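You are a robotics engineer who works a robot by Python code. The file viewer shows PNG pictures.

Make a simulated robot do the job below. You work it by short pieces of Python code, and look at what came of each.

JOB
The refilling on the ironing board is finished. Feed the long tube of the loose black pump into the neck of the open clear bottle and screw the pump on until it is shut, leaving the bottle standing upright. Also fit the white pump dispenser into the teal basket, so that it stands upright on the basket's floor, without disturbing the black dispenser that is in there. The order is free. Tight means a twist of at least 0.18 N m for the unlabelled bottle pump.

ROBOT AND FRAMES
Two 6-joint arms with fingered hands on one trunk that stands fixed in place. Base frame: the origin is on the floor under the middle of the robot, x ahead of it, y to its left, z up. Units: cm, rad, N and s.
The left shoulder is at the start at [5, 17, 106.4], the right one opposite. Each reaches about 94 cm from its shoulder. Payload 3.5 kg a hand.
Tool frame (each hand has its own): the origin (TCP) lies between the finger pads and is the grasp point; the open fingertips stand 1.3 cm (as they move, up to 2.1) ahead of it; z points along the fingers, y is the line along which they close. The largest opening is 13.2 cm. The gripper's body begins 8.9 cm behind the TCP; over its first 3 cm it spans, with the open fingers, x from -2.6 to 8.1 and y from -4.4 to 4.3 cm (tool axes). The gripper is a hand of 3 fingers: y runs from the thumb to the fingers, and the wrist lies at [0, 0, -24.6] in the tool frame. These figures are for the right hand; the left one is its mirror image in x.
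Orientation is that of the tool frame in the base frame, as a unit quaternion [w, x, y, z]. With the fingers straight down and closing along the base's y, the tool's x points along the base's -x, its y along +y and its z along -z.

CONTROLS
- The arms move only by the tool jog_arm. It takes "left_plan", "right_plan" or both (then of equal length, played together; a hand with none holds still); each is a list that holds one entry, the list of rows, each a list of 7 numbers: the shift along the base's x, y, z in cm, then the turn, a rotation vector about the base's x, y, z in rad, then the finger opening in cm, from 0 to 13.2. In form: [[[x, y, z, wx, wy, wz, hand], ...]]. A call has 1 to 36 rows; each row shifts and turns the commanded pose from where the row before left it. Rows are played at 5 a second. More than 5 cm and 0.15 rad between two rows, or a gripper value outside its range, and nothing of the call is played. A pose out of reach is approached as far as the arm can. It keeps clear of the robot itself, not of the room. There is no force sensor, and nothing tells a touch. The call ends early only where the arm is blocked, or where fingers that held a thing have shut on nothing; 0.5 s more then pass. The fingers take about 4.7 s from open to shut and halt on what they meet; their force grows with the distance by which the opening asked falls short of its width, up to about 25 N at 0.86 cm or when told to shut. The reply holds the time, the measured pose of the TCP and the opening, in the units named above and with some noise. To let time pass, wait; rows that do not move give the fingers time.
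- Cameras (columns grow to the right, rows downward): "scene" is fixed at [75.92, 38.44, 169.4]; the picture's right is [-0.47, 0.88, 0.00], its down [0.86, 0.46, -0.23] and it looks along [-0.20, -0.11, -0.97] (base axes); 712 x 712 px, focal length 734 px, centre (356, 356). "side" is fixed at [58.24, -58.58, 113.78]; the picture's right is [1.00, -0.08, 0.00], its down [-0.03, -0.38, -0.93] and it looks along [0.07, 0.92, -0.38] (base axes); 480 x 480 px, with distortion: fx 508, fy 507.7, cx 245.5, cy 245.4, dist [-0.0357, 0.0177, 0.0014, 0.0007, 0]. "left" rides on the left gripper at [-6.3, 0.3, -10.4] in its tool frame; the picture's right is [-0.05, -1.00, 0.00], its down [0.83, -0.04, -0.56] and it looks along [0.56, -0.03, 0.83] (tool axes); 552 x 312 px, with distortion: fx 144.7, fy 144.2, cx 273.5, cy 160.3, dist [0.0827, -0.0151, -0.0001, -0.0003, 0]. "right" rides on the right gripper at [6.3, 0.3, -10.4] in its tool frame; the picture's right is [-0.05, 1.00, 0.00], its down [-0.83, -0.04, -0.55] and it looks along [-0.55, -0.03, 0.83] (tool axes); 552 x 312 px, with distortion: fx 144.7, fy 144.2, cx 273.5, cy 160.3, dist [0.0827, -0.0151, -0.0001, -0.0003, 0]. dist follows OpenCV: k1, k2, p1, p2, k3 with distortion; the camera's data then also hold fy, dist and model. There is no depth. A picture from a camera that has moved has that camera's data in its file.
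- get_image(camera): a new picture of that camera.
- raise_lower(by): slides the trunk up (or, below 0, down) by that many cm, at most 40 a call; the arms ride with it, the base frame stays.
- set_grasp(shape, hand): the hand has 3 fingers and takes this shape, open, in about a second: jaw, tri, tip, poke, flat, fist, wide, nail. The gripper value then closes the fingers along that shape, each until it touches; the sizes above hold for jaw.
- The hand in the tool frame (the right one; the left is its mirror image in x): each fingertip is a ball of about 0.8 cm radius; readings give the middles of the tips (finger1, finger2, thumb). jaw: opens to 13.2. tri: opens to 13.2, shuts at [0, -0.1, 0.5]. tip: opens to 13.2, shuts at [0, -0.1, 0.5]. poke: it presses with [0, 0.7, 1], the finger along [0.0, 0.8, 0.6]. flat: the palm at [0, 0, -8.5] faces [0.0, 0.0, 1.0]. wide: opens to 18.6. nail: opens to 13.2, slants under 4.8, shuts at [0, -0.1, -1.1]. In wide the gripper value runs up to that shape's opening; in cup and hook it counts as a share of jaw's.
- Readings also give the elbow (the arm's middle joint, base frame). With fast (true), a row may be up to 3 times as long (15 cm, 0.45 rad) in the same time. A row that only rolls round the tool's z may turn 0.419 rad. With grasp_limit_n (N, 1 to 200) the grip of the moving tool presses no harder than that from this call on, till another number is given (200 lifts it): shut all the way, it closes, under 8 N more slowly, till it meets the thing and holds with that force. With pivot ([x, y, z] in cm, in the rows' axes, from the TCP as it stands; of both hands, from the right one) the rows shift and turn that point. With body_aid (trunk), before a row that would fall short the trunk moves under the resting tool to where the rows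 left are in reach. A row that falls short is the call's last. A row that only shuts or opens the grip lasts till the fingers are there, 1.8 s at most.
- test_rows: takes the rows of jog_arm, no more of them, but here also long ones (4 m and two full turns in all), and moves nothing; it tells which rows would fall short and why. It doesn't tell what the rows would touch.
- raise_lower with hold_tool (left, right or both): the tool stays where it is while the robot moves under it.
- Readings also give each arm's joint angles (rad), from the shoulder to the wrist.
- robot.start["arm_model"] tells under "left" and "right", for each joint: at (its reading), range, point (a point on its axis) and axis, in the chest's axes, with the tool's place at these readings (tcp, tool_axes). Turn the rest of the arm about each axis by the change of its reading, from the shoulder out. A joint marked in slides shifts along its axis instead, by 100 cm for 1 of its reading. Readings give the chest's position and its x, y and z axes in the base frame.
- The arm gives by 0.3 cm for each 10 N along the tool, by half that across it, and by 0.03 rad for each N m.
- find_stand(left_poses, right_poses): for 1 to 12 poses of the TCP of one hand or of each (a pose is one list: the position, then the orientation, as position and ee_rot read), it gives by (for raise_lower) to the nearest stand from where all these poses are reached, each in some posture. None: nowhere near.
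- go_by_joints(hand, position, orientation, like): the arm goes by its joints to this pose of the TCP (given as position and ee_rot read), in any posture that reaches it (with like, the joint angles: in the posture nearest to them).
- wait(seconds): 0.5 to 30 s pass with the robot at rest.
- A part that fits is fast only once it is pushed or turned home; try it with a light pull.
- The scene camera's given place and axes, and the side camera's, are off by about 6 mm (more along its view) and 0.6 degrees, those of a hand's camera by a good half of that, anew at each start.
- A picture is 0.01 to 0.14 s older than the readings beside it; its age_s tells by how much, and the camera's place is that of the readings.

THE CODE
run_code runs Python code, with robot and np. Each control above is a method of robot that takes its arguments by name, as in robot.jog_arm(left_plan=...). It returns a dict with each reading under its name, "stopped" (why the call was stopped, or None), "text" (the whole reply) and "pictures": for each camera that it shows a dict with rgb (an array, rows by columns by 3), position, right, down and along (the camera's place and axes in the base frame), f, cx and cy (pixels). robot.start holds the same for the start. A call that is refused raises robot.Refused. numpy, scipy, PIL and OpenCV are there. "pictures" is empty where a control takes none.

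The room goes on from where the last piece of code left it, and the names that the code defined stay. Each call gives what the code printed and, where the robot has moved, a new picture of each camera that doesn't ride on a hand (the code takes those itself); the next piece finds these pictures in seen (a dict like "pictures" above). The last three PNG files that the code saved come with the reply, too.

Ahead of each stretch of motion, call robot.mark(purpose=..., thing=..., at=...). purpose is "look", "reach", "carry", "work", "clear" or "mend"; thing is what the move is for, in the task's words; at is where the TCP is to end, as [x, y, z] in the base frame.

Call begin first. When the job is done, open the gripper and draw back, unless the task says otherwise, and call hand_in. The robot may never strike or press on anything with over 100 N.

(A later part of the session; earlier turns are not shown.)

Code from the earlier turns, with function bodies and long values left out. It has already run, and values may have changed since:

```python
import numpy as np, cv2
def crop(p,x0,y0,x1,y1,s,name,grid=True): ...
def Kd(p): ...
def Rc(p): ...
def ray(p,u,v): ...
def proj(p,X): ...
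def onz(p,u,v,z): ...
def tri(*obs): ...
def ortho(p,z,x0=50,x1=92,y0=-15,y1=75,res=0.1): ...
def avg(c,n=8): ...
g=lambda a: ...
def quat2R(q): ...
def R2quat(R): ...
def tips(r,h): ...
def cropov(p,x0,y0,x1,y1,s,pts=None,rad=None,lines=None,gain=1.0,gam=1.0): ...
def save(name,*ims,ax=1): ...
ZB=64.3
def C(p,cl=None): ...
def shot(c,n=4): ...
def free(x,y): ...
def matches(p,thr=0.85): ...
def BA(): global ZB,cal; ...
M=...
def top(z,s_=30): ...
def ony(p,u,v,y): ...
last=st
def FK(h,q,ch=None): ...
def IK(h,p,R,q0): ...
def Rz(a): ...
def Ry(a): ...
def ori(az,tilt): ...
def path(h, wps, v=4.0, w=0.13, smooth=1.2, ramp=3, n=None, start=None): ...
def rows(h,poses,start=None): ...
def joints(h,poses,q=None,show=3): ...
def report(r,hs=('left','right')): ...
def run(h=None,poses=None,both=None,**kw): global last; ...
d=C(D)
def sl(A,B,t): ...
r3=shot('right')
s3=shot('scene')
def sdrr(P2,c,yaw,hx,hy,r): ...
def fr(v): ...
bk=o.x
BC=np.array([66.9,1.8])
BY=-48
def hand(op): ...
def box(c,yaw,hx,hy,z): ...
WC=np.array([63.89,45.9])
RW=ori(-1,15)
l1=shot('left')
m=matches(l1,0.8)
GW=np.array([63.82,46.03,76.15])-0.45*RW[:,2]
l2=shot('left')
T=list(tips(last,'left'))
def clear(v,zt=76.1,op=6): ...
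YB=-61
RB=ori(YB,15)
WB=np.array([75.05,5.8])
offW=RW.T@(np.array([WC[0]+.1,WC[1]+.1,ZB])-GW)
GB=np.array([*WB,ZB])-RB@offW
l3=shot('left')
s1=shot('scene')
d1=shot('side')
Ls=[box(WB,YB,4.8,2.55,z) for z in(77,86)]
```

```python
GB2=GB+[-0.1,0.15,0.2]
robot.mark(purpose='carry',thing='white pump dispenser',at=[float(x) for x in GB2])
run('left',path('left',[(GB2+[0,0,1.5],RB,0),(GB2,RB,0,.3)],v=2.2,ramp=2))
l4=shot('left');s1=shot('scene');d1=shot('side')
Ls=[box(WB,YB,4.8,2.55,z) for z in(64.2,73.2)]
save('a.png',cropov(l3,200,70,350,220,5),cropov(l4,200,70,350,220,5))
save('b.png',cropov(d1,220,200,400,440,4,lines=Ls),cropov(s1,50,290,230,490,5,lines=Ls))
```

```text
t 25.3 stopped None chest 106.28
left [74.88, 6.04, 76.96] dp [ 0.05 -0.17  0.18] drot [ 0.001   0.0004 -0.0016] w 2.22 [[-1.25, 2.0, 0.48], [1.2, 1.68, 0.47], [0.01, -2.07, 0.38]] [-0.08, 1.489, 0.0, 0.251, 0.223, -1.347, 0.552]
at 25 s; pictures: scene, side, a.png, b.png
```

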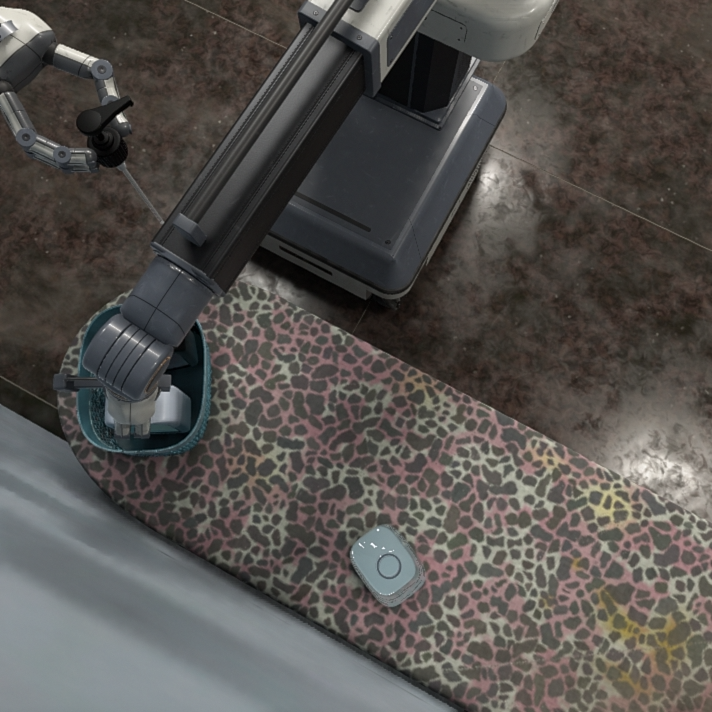

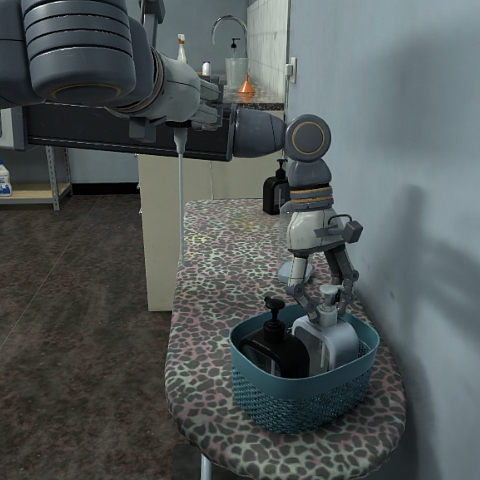

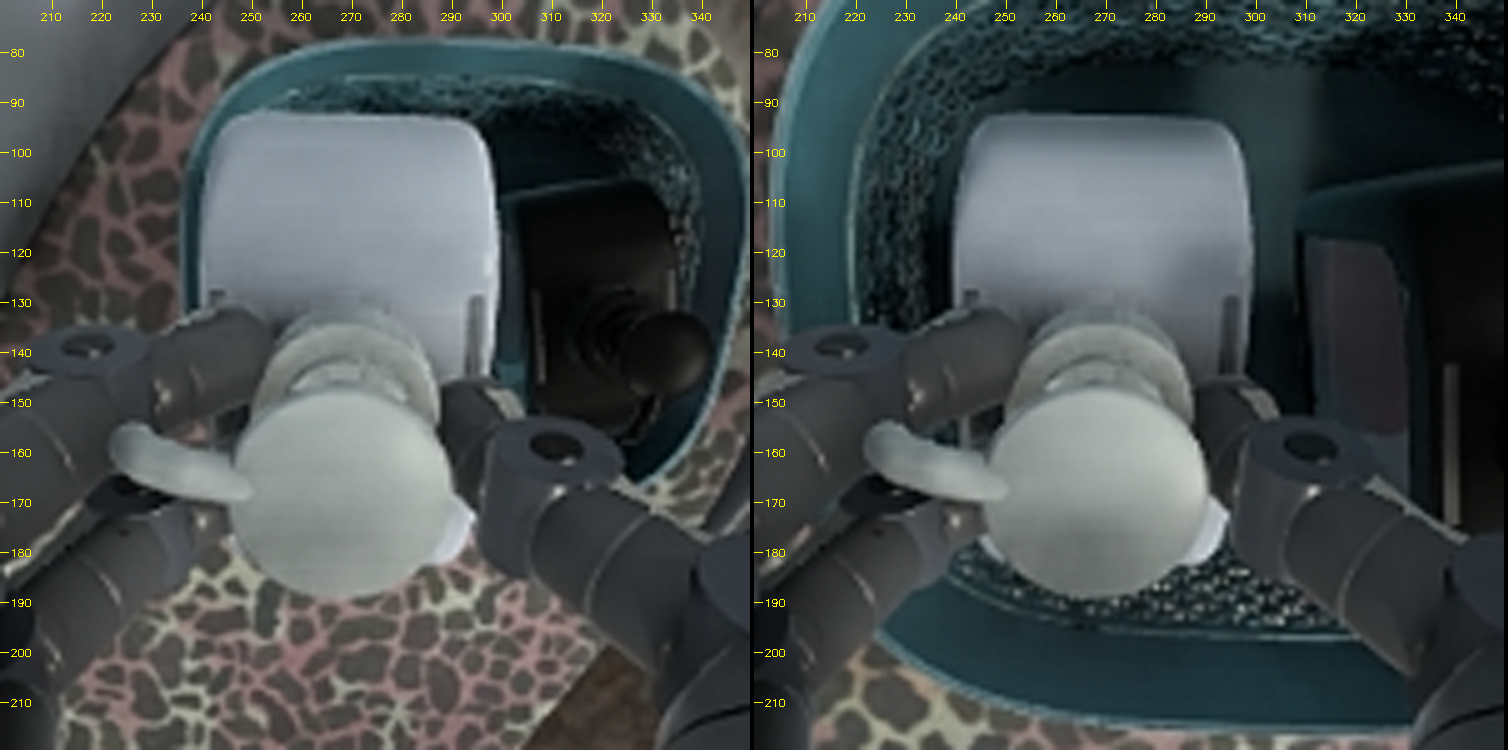

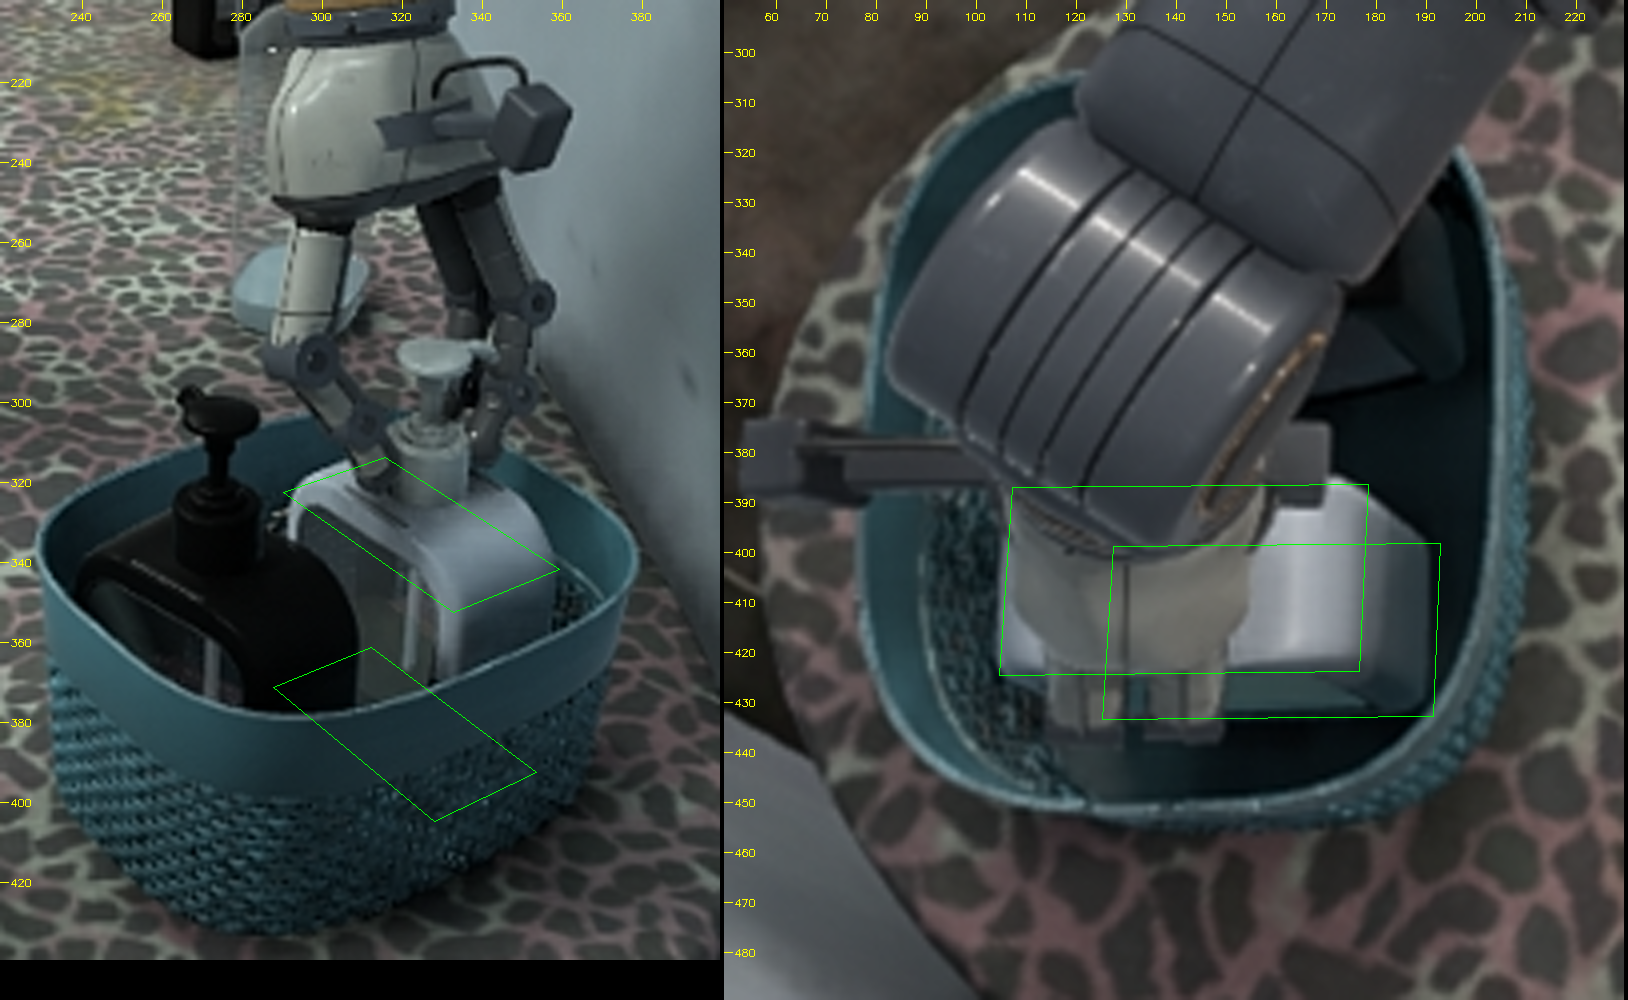

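```python
B0=np.array([77.33,43.98]); RT=ori(-26,74); GT=np.array([*B0,71.0])+[0,.1,0]-0.45*RT[:,2]
u=Rz(YB)@[1,0,0]
g0=GB2-[0,0,.1]
p1=[(g0,RB,0),(g0,RB,5.2)]
p2=path('left',[(g0-2.2*u+[0,0,3],RB,5.2,.55),(g0-5.5*u+[0,0,9],RB,5.2,.8),([67,24,86],sl(RB,RT,.4),12.6),([63.5,42,79],sl(RB,RT,.9),12.6),(GT-13*RT[:,2],RT,12.6),(GT-6.5*RT[:,2],RT,12.6,.8)],start=p1[-1])
joints('left',p2+[(GT,RT,12.6)],show=2)
print(robot.test_rows(left_plan=[rows('left',p1+p2+[(GT,RT,12.6)])])['text'])
H=hand(12.6)
print('bottle clearance',[round(float((sdrr(H[:,:3]@R.T+p,B0,-26,3.5,4.45,1.5)-H[:,3]).min()),1) for p,R,_ in p2])
```

```text
0 [74.73  6.4  76.97] [-0.074  1.488  0.     0.25   0.225 -1.347  0.545] step 0.01 
2 [73.88  7.93 79.55] [-0.051  1.525  0.     0.239  0.226 -1.389  0.532] step 0.03 
4 [72.34 10.91 83.99] [-0.001  1.591  0.     0.218  0.245 -1.445  0.506] step 0.03 
6 [69.94 16.62 85.82] [ 0.132  1.601  0.     0.167  0.374 -1.367  0.432] step 0.08 
8 [67.39 23.64 85.5 ] [ 0.318  1.545  0.     0.119  0.599 -1.24   0.283] step 0.12 
10 [65.67 30.86 83.33] [ 0.506  1.433  0.     0.105  0.868 -1.154  0.073] step 0.14 
12 [64.32 38.04 80.52] [ 0.672  1.305  0.     0.12   1.144 -1.142 -0.143] step 0.14 
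14 [64.47 44.97 77.31] [ 0.784  1.21   0.     0.168  1.334 -1.179 -0.281] step 0.08 
16 [67.57 48.29 74.34] [ 0.791  1.167  0.     0.219  1.419 -1.169 -0.327] step 0.03 
18 [70.87 47.23 73.06] [ 0.74   1.157  0.     0.239  1.449 -1.121 -0.332] step 0.02 
20 [76.94 44.27 71.12] [ 0.64   1.147  0.     0.273  1.49  -1.03  -0.332] step 0.09 
every row is in reach
left fingertips at the last pose, as now bent (base frame): [[78.5, 45.6, 72.3], [77.7, 45.6, 70.0], [76.3, 42.2, 71.1]]
bottle clearance [26.3, 25.8, 24.8, 23.6, 21.7, 19.1, 15.8, 12.5, 9.6, 6.8, 4.4, 2.7, 3.1, 5.0, 6.6, 7.0, 6.4, 5.0, 3.8, 3.5]
at 25 s; pictures: scene, side
```

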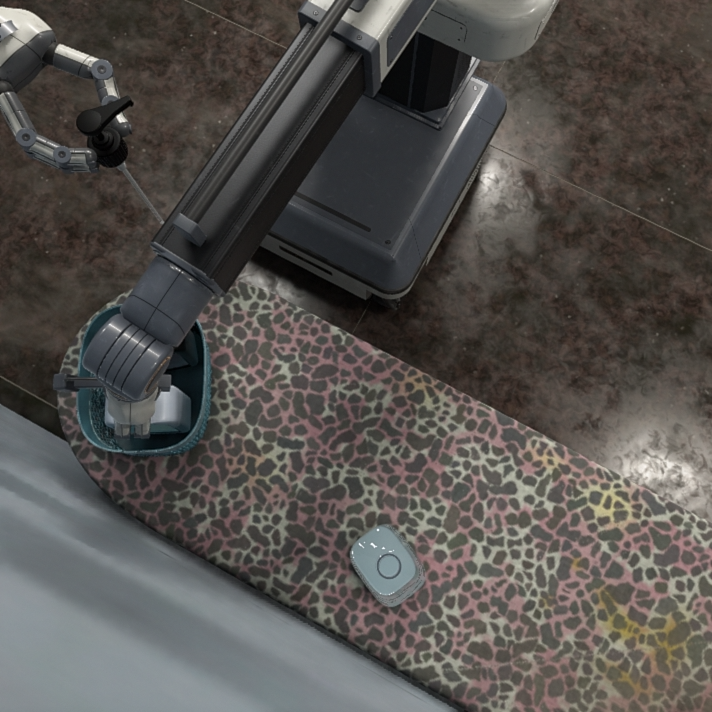

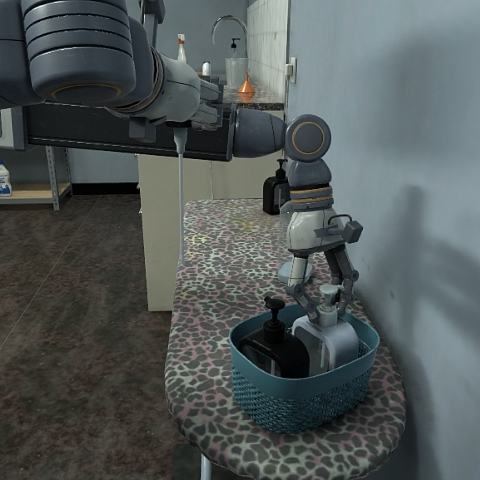

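```python
e=g0-5.5*u+[0,0,8]
robot.mark(purpose='clear',thing='white pump dispenser',at=[float(x) for x in e])
run('left',p1+path('left',[(g0-2.2*u+[0,0,3],RB,5.2,.55),(e,RB,5.2,.8)],start=p1[-1],ramp=2))
robot.mark(purpose='reach',thing='open clear bottle',at=[float(x) for x in GT])
run('left',path('left',[([66,24,85],sl(RB,RT,.4),12.6),([63,42,79],sl(RB,RT,.9),12.6),(GT-13*RT[:,2],RT,12.6),(GT-6.5*RT[:,2],RT,12.6,.8)]))
l5=shot('left');s1=shot('scene');d1=shot('side')
T=list(tips(last,'left'));Ls=[box(B0,-26,3.5,4.4,z) for z in(71,)]
save('a.png',cropov(l5,100,0,450,312,3,T,lines=Ls))
save('b.png',cropov(d1,220,200,400,440,4),cropov(s1,50,290,230,490,5,gam=.7))
save('c.png',cropov(s1,320,420,520,620,5,T+[t+6.5*RT[:,2] for t in T],.8,lines=Ls))
```

```text
t 28.3 stopped None chest 106.28
left [71.99, 10.86, 84.86] dp [-0.18 -0.16  0.18] drot [ 0.001   0.0004 -0.0016] w 5.15 [[-1.19, 3.42, 0.48], [1.21, 3.43, 0.47], [0.0, -3.48, 0.43]] [-0.009, 1.609, 0.0, 0.218, 0.229, -1.48, 0.508]
t 31.9 stopped None chest 106.43
left [71.18, 46.89, 72.93] dp [-0.15 -0.12  0.01] drot [ 0.0007  0.0003 -0.003 ] w 12.56 [[-1.2, 7.03, 0.56], [1.19, 7.19, 0.58], [0.04, -7.23, 0.39]] [0.733, 1.155, 0.0, 0.239, 1.45, -1.119, -0.335]
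at 32 s; pictures: scene, side, a.png, b.png, c.png
```

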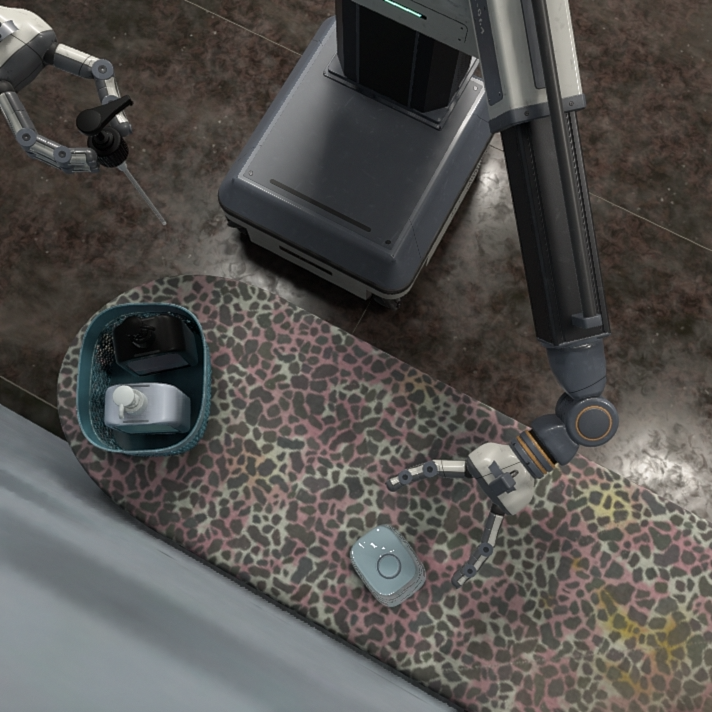

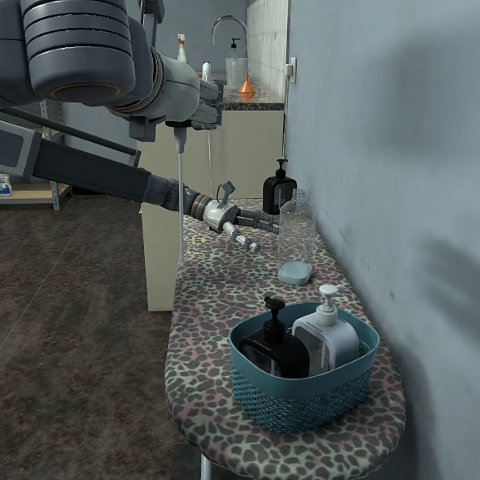

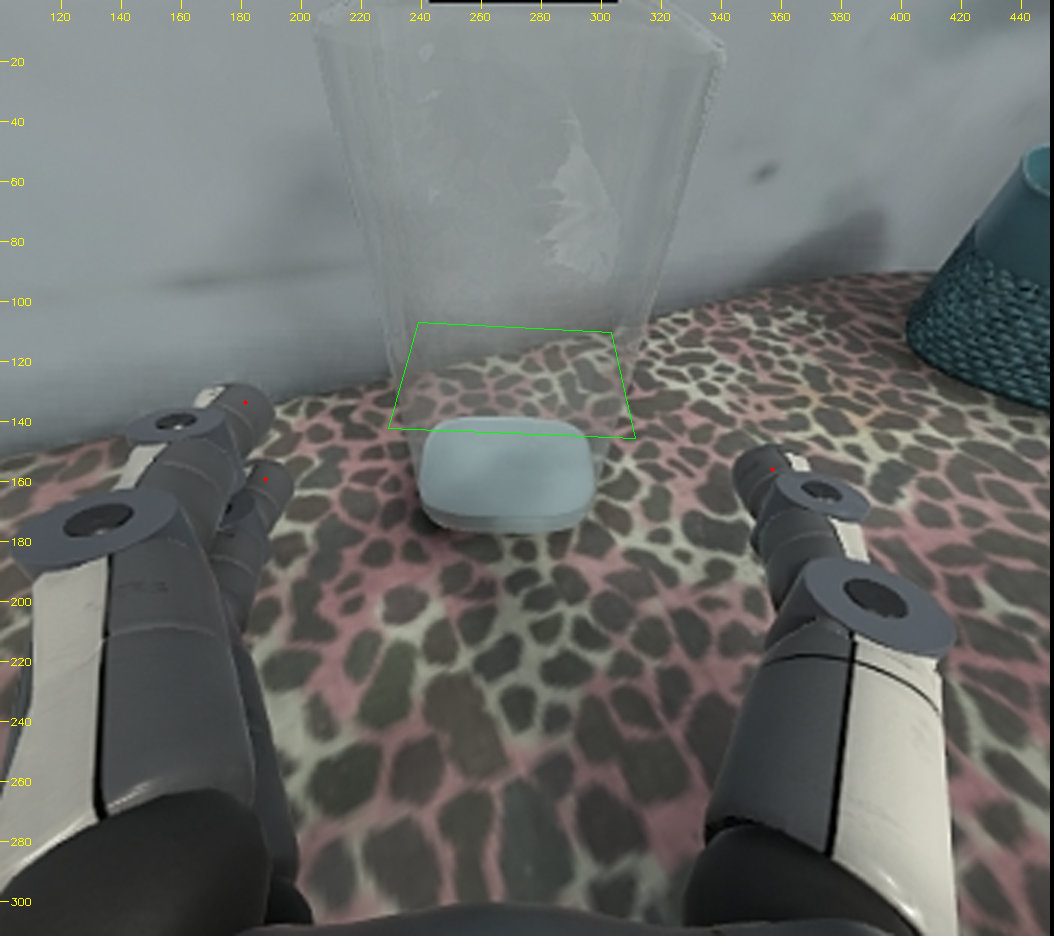

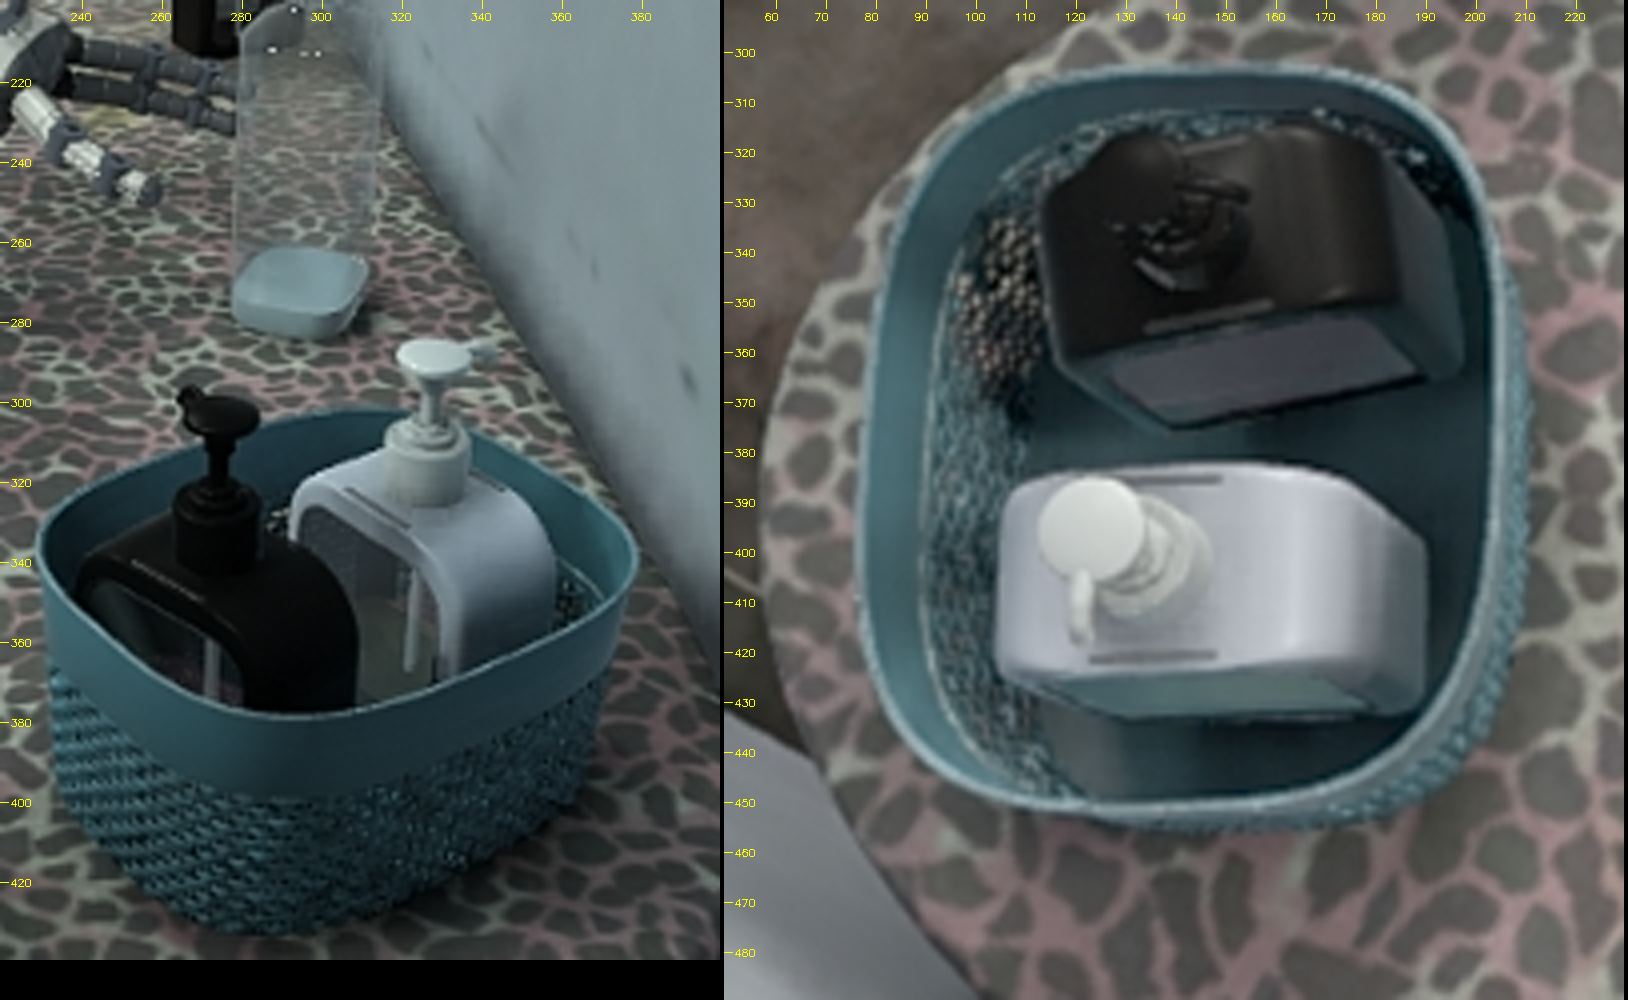

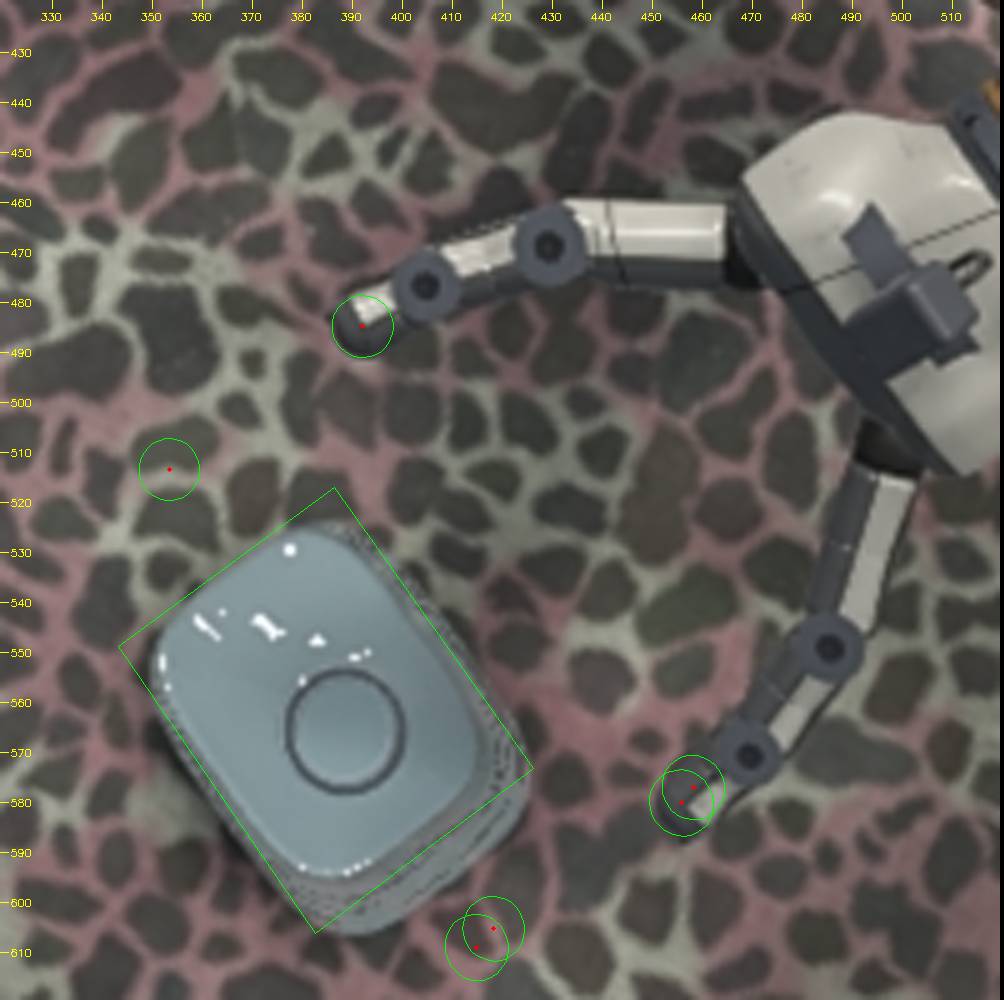

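```python
GT=GT+[0.12,0.03,0]
robot.mark(purpose='reach',thing='open clear bottle',at=[float(x) for x in GT])
run('left',path('left',[(GT,RT,10.8)],v=2.2,ramp=2)+[(GT,RT,10.8),(GT,RT,0)],grasp_limit_n=20)
l5=shot('left');s1=shot('scene');d1=shot('side');r4=shot('right')
T=list(tips(last,'left'))
save('c.png',cropov(s1,320,470,480,630,5,T,.8,lines=Ls))
save('a.png',cropov(r3,190,60,350,240,4.5,gam=.6),cropov(r4,190,60,350,240,4.5,gam=.6))
save('b.png',cropov(s3,60,80,180,240,5),cropov(s1,60,80,180,240,5))
report(last,('right',))
```

```text
t 35.1 stopped None chest 106.43
left [76.99, 44.21, 71.34] dp [-0.07 -0.09  0.22] drot [ 0.0019  0.     -0.0045] w 7.55 [[-1.23, 4.43, 0.53], [1.24, 4.51, 0.48], [-0.01, -5.07, 0.35]] [0.639, 1.152, 0.0, 0.271, 1.485, -1.033, -0.328]
t 35.1 stopped None chest 106.43
right [55.04, -0.2, 106.06] dp [ 0.04 -0.2   0.06] drot [-0.0062 -0.0004 -0.0011] w 2.89 [[1.27, 2.18, 0.49], [-1.27, 2.2, 0.58], [0.03, -2.3, 0.42]] [0.138, 1.724, 0.0, 0.04, 1.264, -1.55, 0.166]
at 35 s; pictures: scene, side, c.png, a.png, b.png
```

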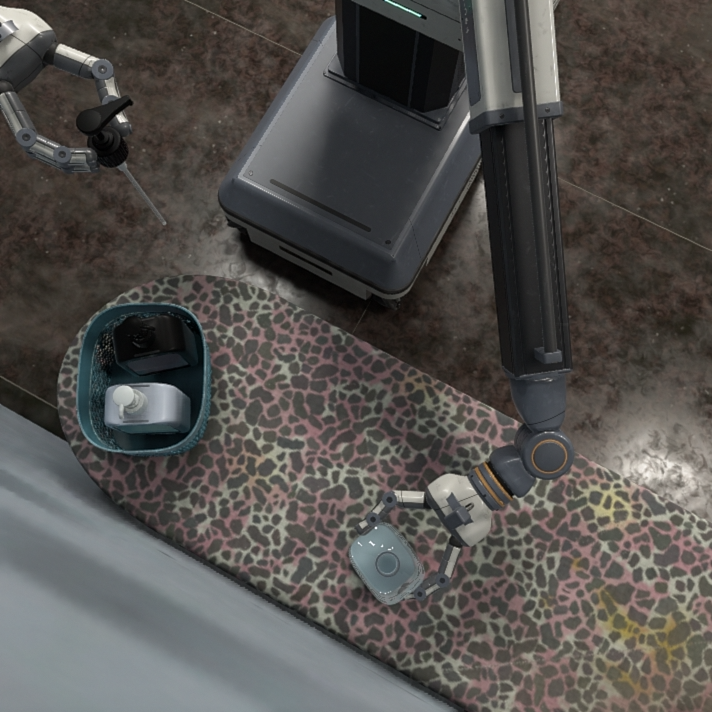

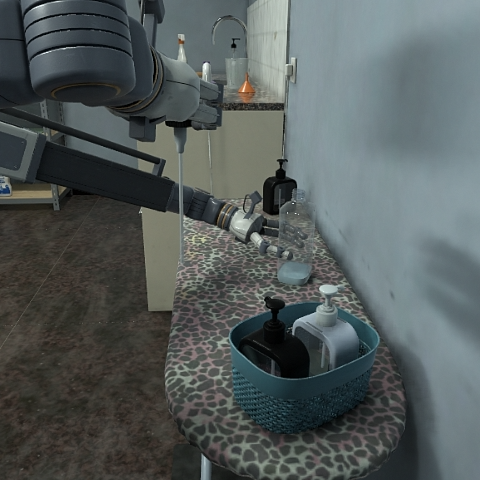

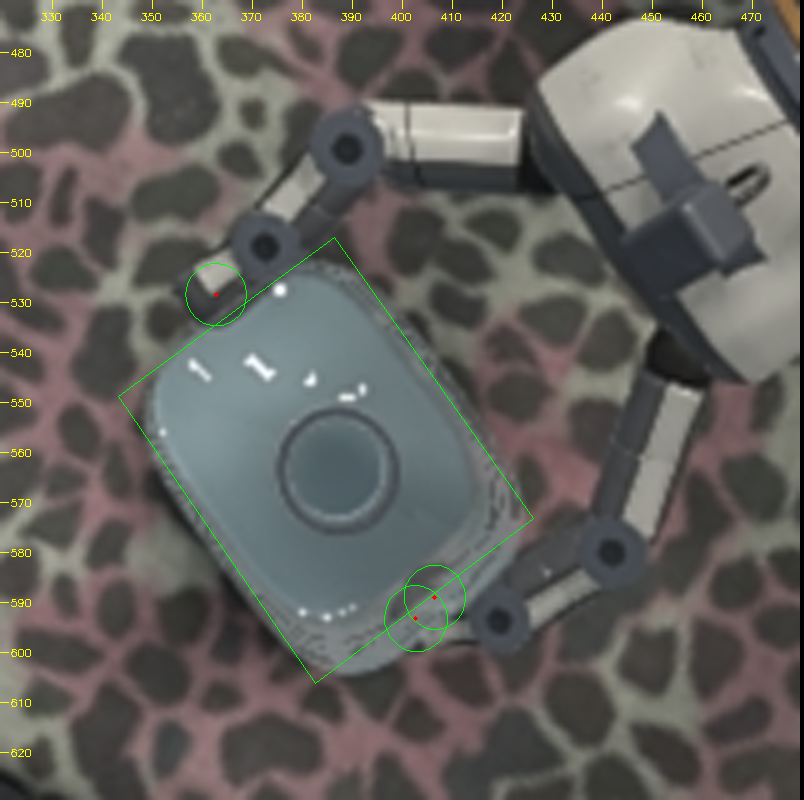

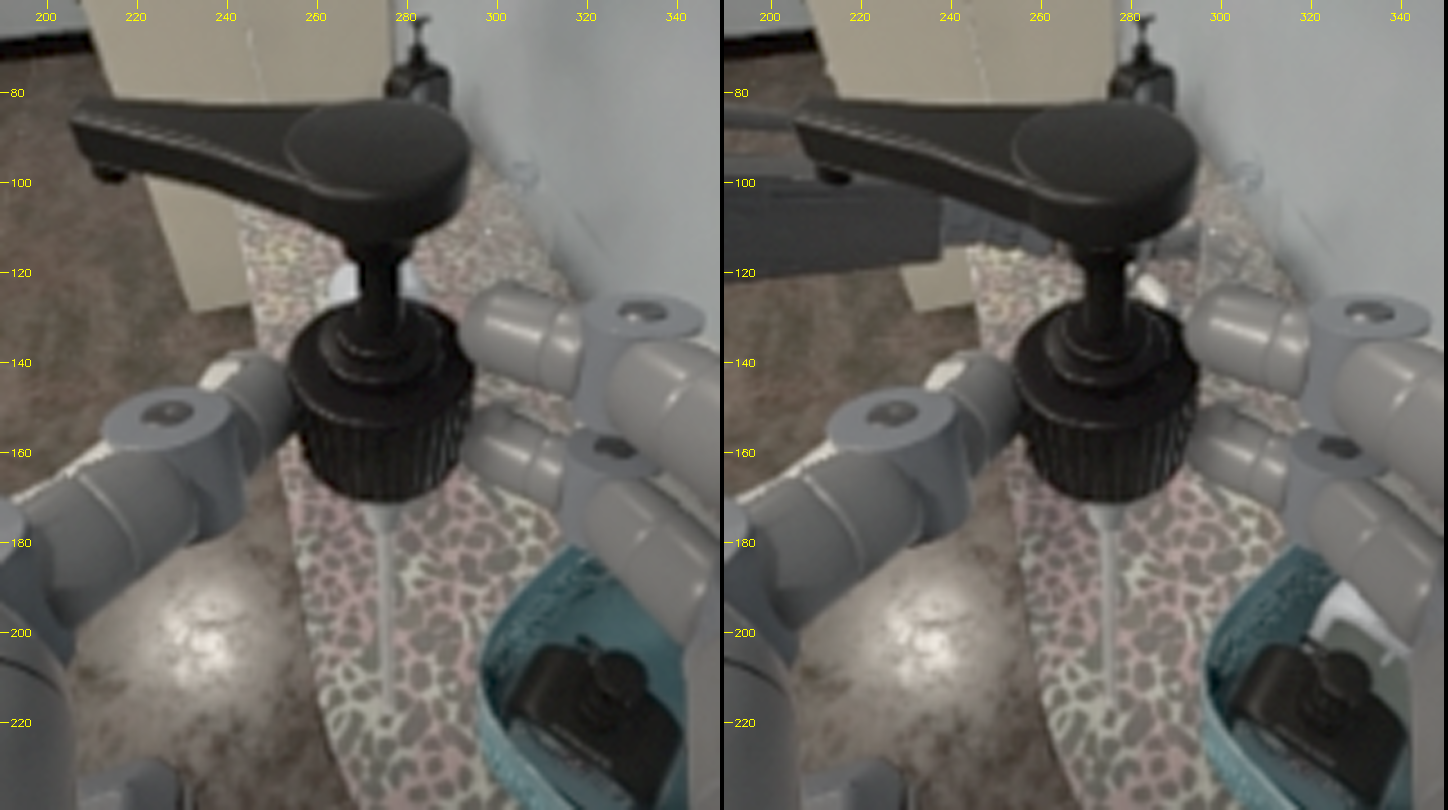

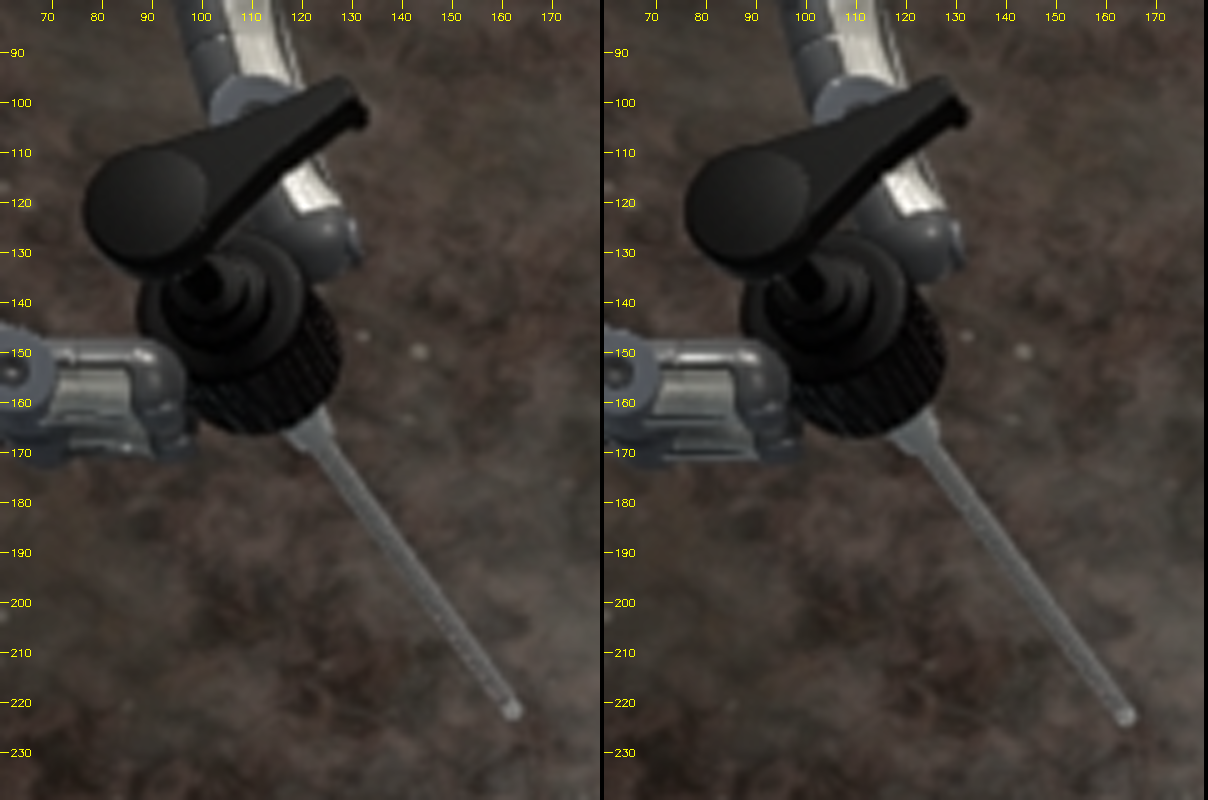

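```python
Bn=onz(s1,387.3,563.6,84.17);print('neck now',Bn)
offT=RT.T@(np.array([*Bn[:2],71])-GT)
W=np.array([58.5,23.]);RT2=ori(-55,74);GT2=np.array([*W,71.])-RT2@offT
pl=path('left',[(GT+[-.6,-.4,2.2],RT,0,.4),(GT2+[.6,.6,2.2],RT2,0),(GT2-[0,0,.05],RT2,0,.3)],v=3,ramp=3)
joints('left',pl,show=5)
robot.mark(purpose='carry',thing='open clear bottle',at=[float(x) for x in GT2])
run('left',pl)
l6=shot('left');s5=shot('scene',8);d5=shot('side',8);r5=shot('right',8)
N=np.array([*W,84.17])
def circ(c,r,n=40):
    t=np.linspace(0,2*np.pi,n);return np.array(c)+r*np.c_[np.cos(t),np.sin(t),0*t]
def around(p,X,hw,hh,sc,**kw):
    u,v=np.round(proj(p,X)[0]).astype(int);h,w=p['rgb'].shape[:2]
    return cropov(p,max(u-hw,0),max(v-hh,0),min(u+hw,w),min(v+hh,h),sc,**kw)
save('a.png',around(s5,N,35,35,10,pts=[N]),around(d5,N,30,35,10,pts=[N]))
save('b.png',cropov(l5,190,0,350,260,3.5),cropov(l6,190,0,350,260,3.5))
save('c.png',cropov(d5,160,110,200,280,6),cropov(s5,70,90,180,240,7))
```

```text
neck now [77.24 43.75 84.17]
0 [77.01 44.27 71.3 ] [ 0.64   1.147  0.     0.272  1.489 -1.029 -0.332] step 0.00 
5 [71.86 38.64 73.32] [ 0.637  1.147  0.     0.222  1.442 -1.148 -0.347] step 0.05 
10 [62.34 27.75 73.32] [ 0.602  1.092  0.     0.153  1.365 -1.357 -0.442] step 0.04 
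15 [58.64 23.6  71.2 ] [ 0.577  1.031  0.     0.135  1.346 -1.4   -0.515] step 0.01 
16 [58.61 23.57 71.07] [ 0.577  1.029  0.     0.135  1.347 -1.4   -0.518] step 0.00 
t 38.8 stopped None chest 106.44
left [58.54, 23.5, 71.3] dp [-0.07 -0.07  0.23] drot [ 0.0001  0.0009 -0.0037] w 7.55 [[-1.23, 4.43, 0.53], [1.24, 4.51, 0.48], [-0.01, -5.07, 0.35]] [0.576, 1.037, 0.0, 0.133, 1.344, -1.403, -0.51]
at 39 s; pictures: scene, side, a.png, b.png, c.png
```

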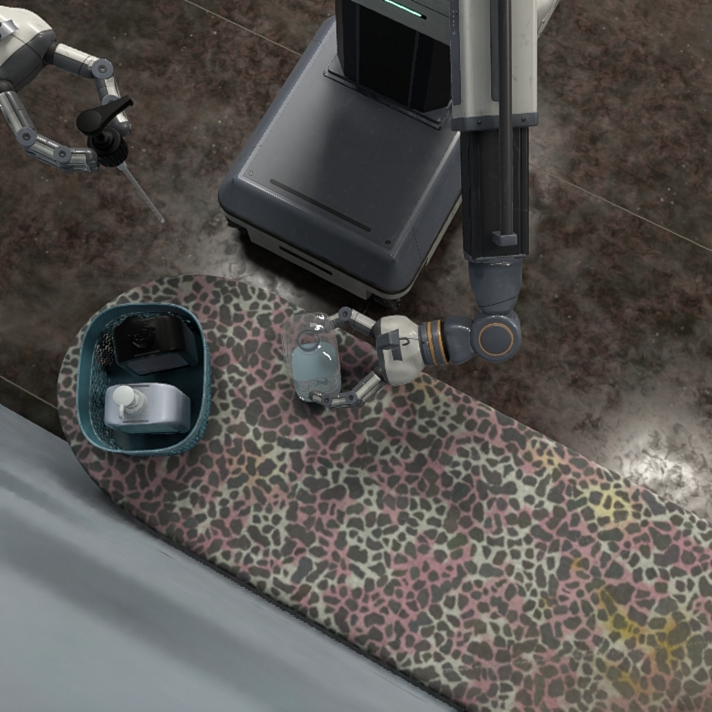

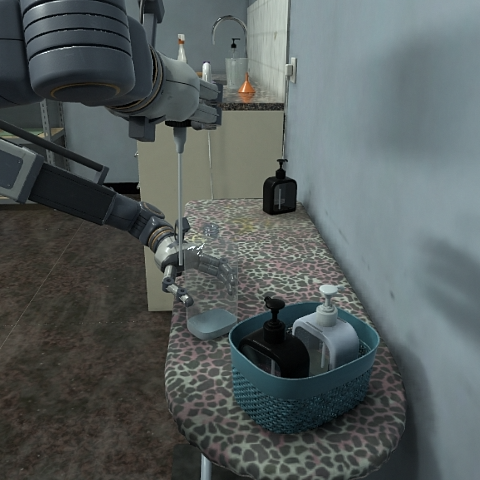

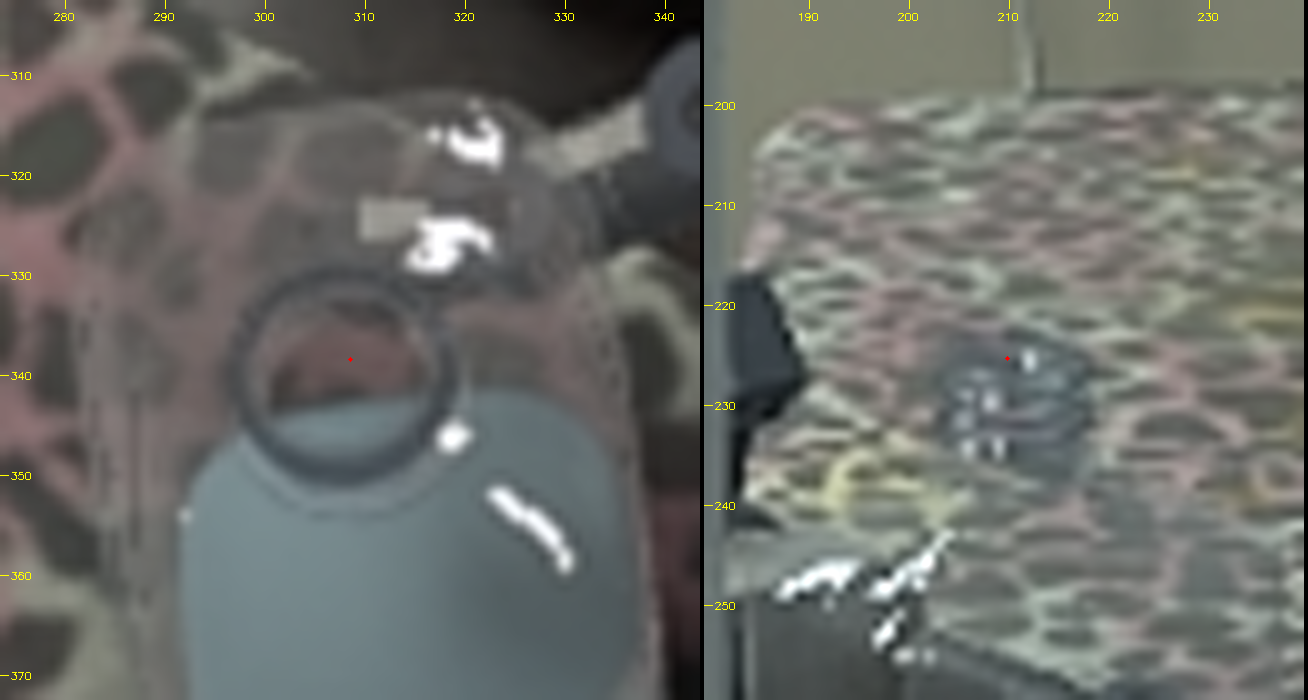

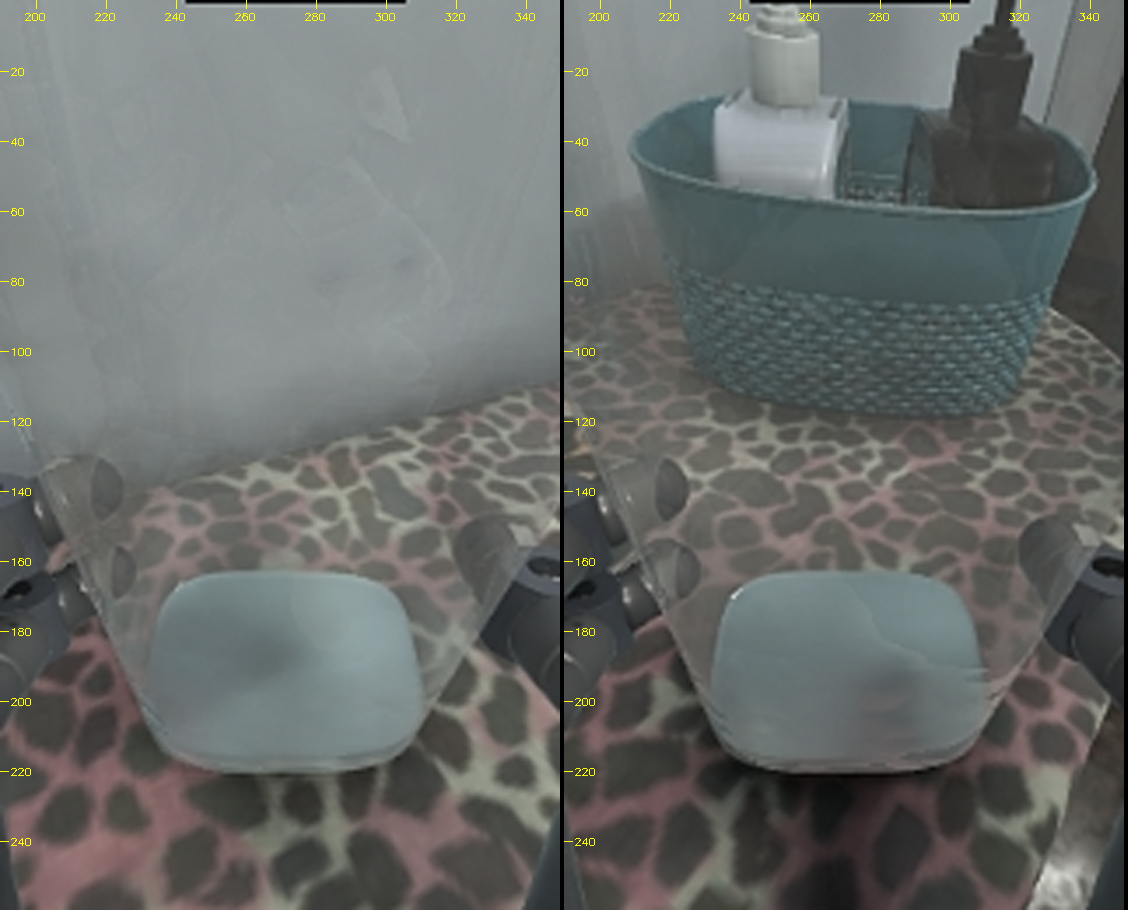

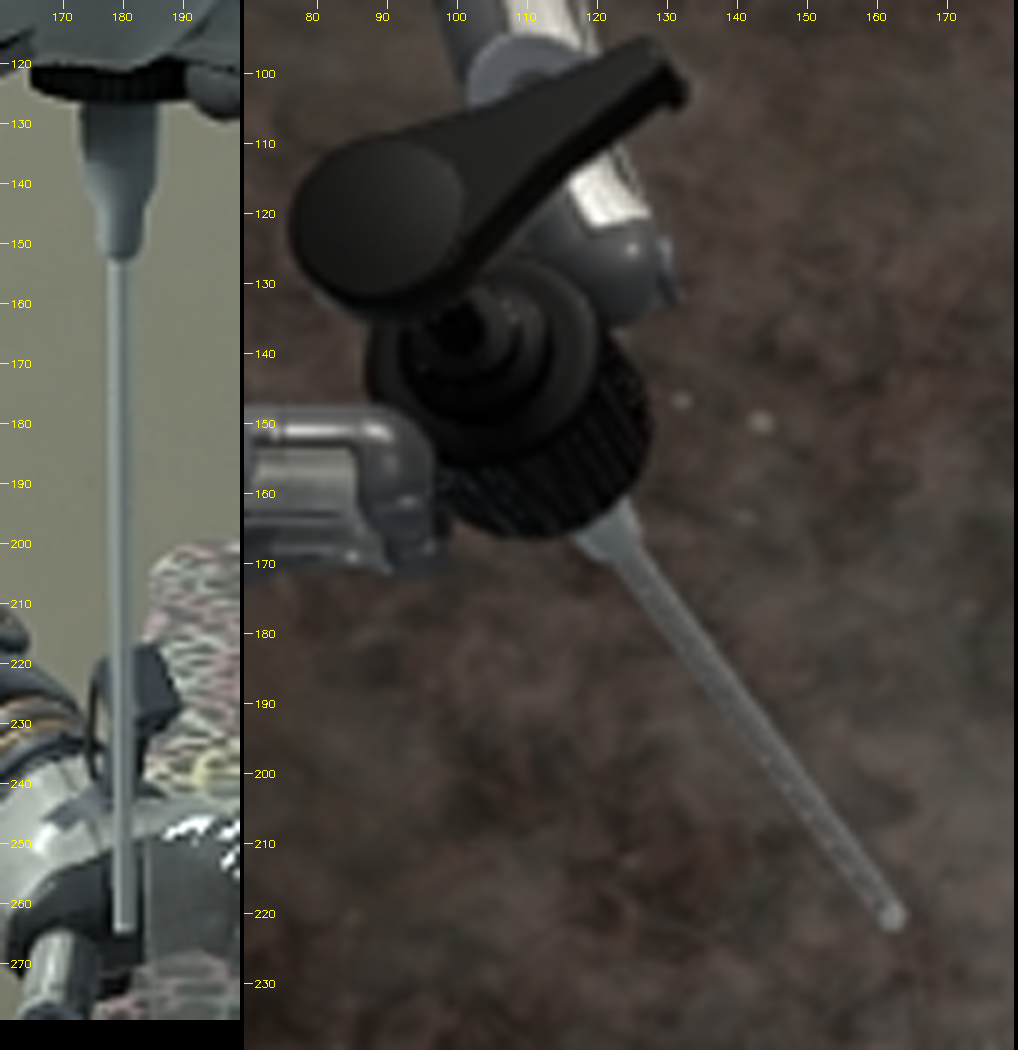

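```python
Nk=tri((s5,307.8,339.3),(d5,210.5,225));print('neck',Nk)
print('liquid',onz(s5,315,371.5,65.9),)
tp=tri((s5,162.3,220.5),(d5,180,264.3));print('tip',tp,proj(r5,tp[0]))
hd=tri((s5,88.5,120.3),(r5,274.3,92.3));print('head',hd)
ct=tri((s5,103.8,141),(r5,273.8,139.5));print('collar top',ct)
cb=tri((s5,111.3,150.6),(d5,179.3,124));print('collar bottom',cb)
ax=tp[0]-cb[0];print(np.linalg.norm(ax),np.degrees(ax/np.linalg.norm(ax)))
ax=tp[0]-hd[0];print(np.linalg.norm(ax),np.degrees(ax/np.linalg.norm(ax)))
report(last)
Ls=[box(Nk[0][:2],-55,3.2,3.9,65.9),box(Nk[0][:2],-55,3.5,4.4,80),circ(Nk[0],1.3)]
save('a.png',around(s5,[*W,75],60,70,6,lines=Ls),around(d5,[*W,75],45,70,6,lines=Ls))
```

```text
neck (array([58.63, 22.98, 84.22]), [0.01, 0.01])
liquid [58.73 22.87 65.9 ]
tip (array([54.59,  0.52, 87.08]), [0.0, 0.0]) [[275.72 218.29]]
head (array([ 55.26,   0.07, 110.24]), [0.07, 0.07])
collar top (array([ 55.13,   0.22, 106.56]), [0.1, 0.1])
collar bottom (array([ 55.16,   0.22, 104.58]), [0.03, 0.03])
17.51187127962363 [ -1.86   0.96 -57.26]
23.171100733616612 [ -1.64   1.11 -57.26]
t 38.8 stopped None chest 106.44
left [58.54, 23.5, 71.3] dp [-0.07 -0.07  0.23] drot [ 0.0001  0.0009 -0.0037] w 7.55 [[-1.23, 4.43, 0.53], [1.24, 4.51, 0.48], [-0.01, -5.07, 0.35]] [0.576, 1.037, 0.0, 0.133, 1.344, -1.403, -0.51]
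right [55.06, -0.32, 105.97] dp [ 0.06 -0.32 -0.03] drot [-0.0032 -0.0016  0.0001] w 2.83 [[1.27, 2.18, 0.49], [-1.27, 2.2, 0.58], [0.03, -2.3, 0.42]] [0.138, 1.723, 0.0, 0.04, 1.264, -1.55, 0.166]
at 39 s; pictures: a.png
```

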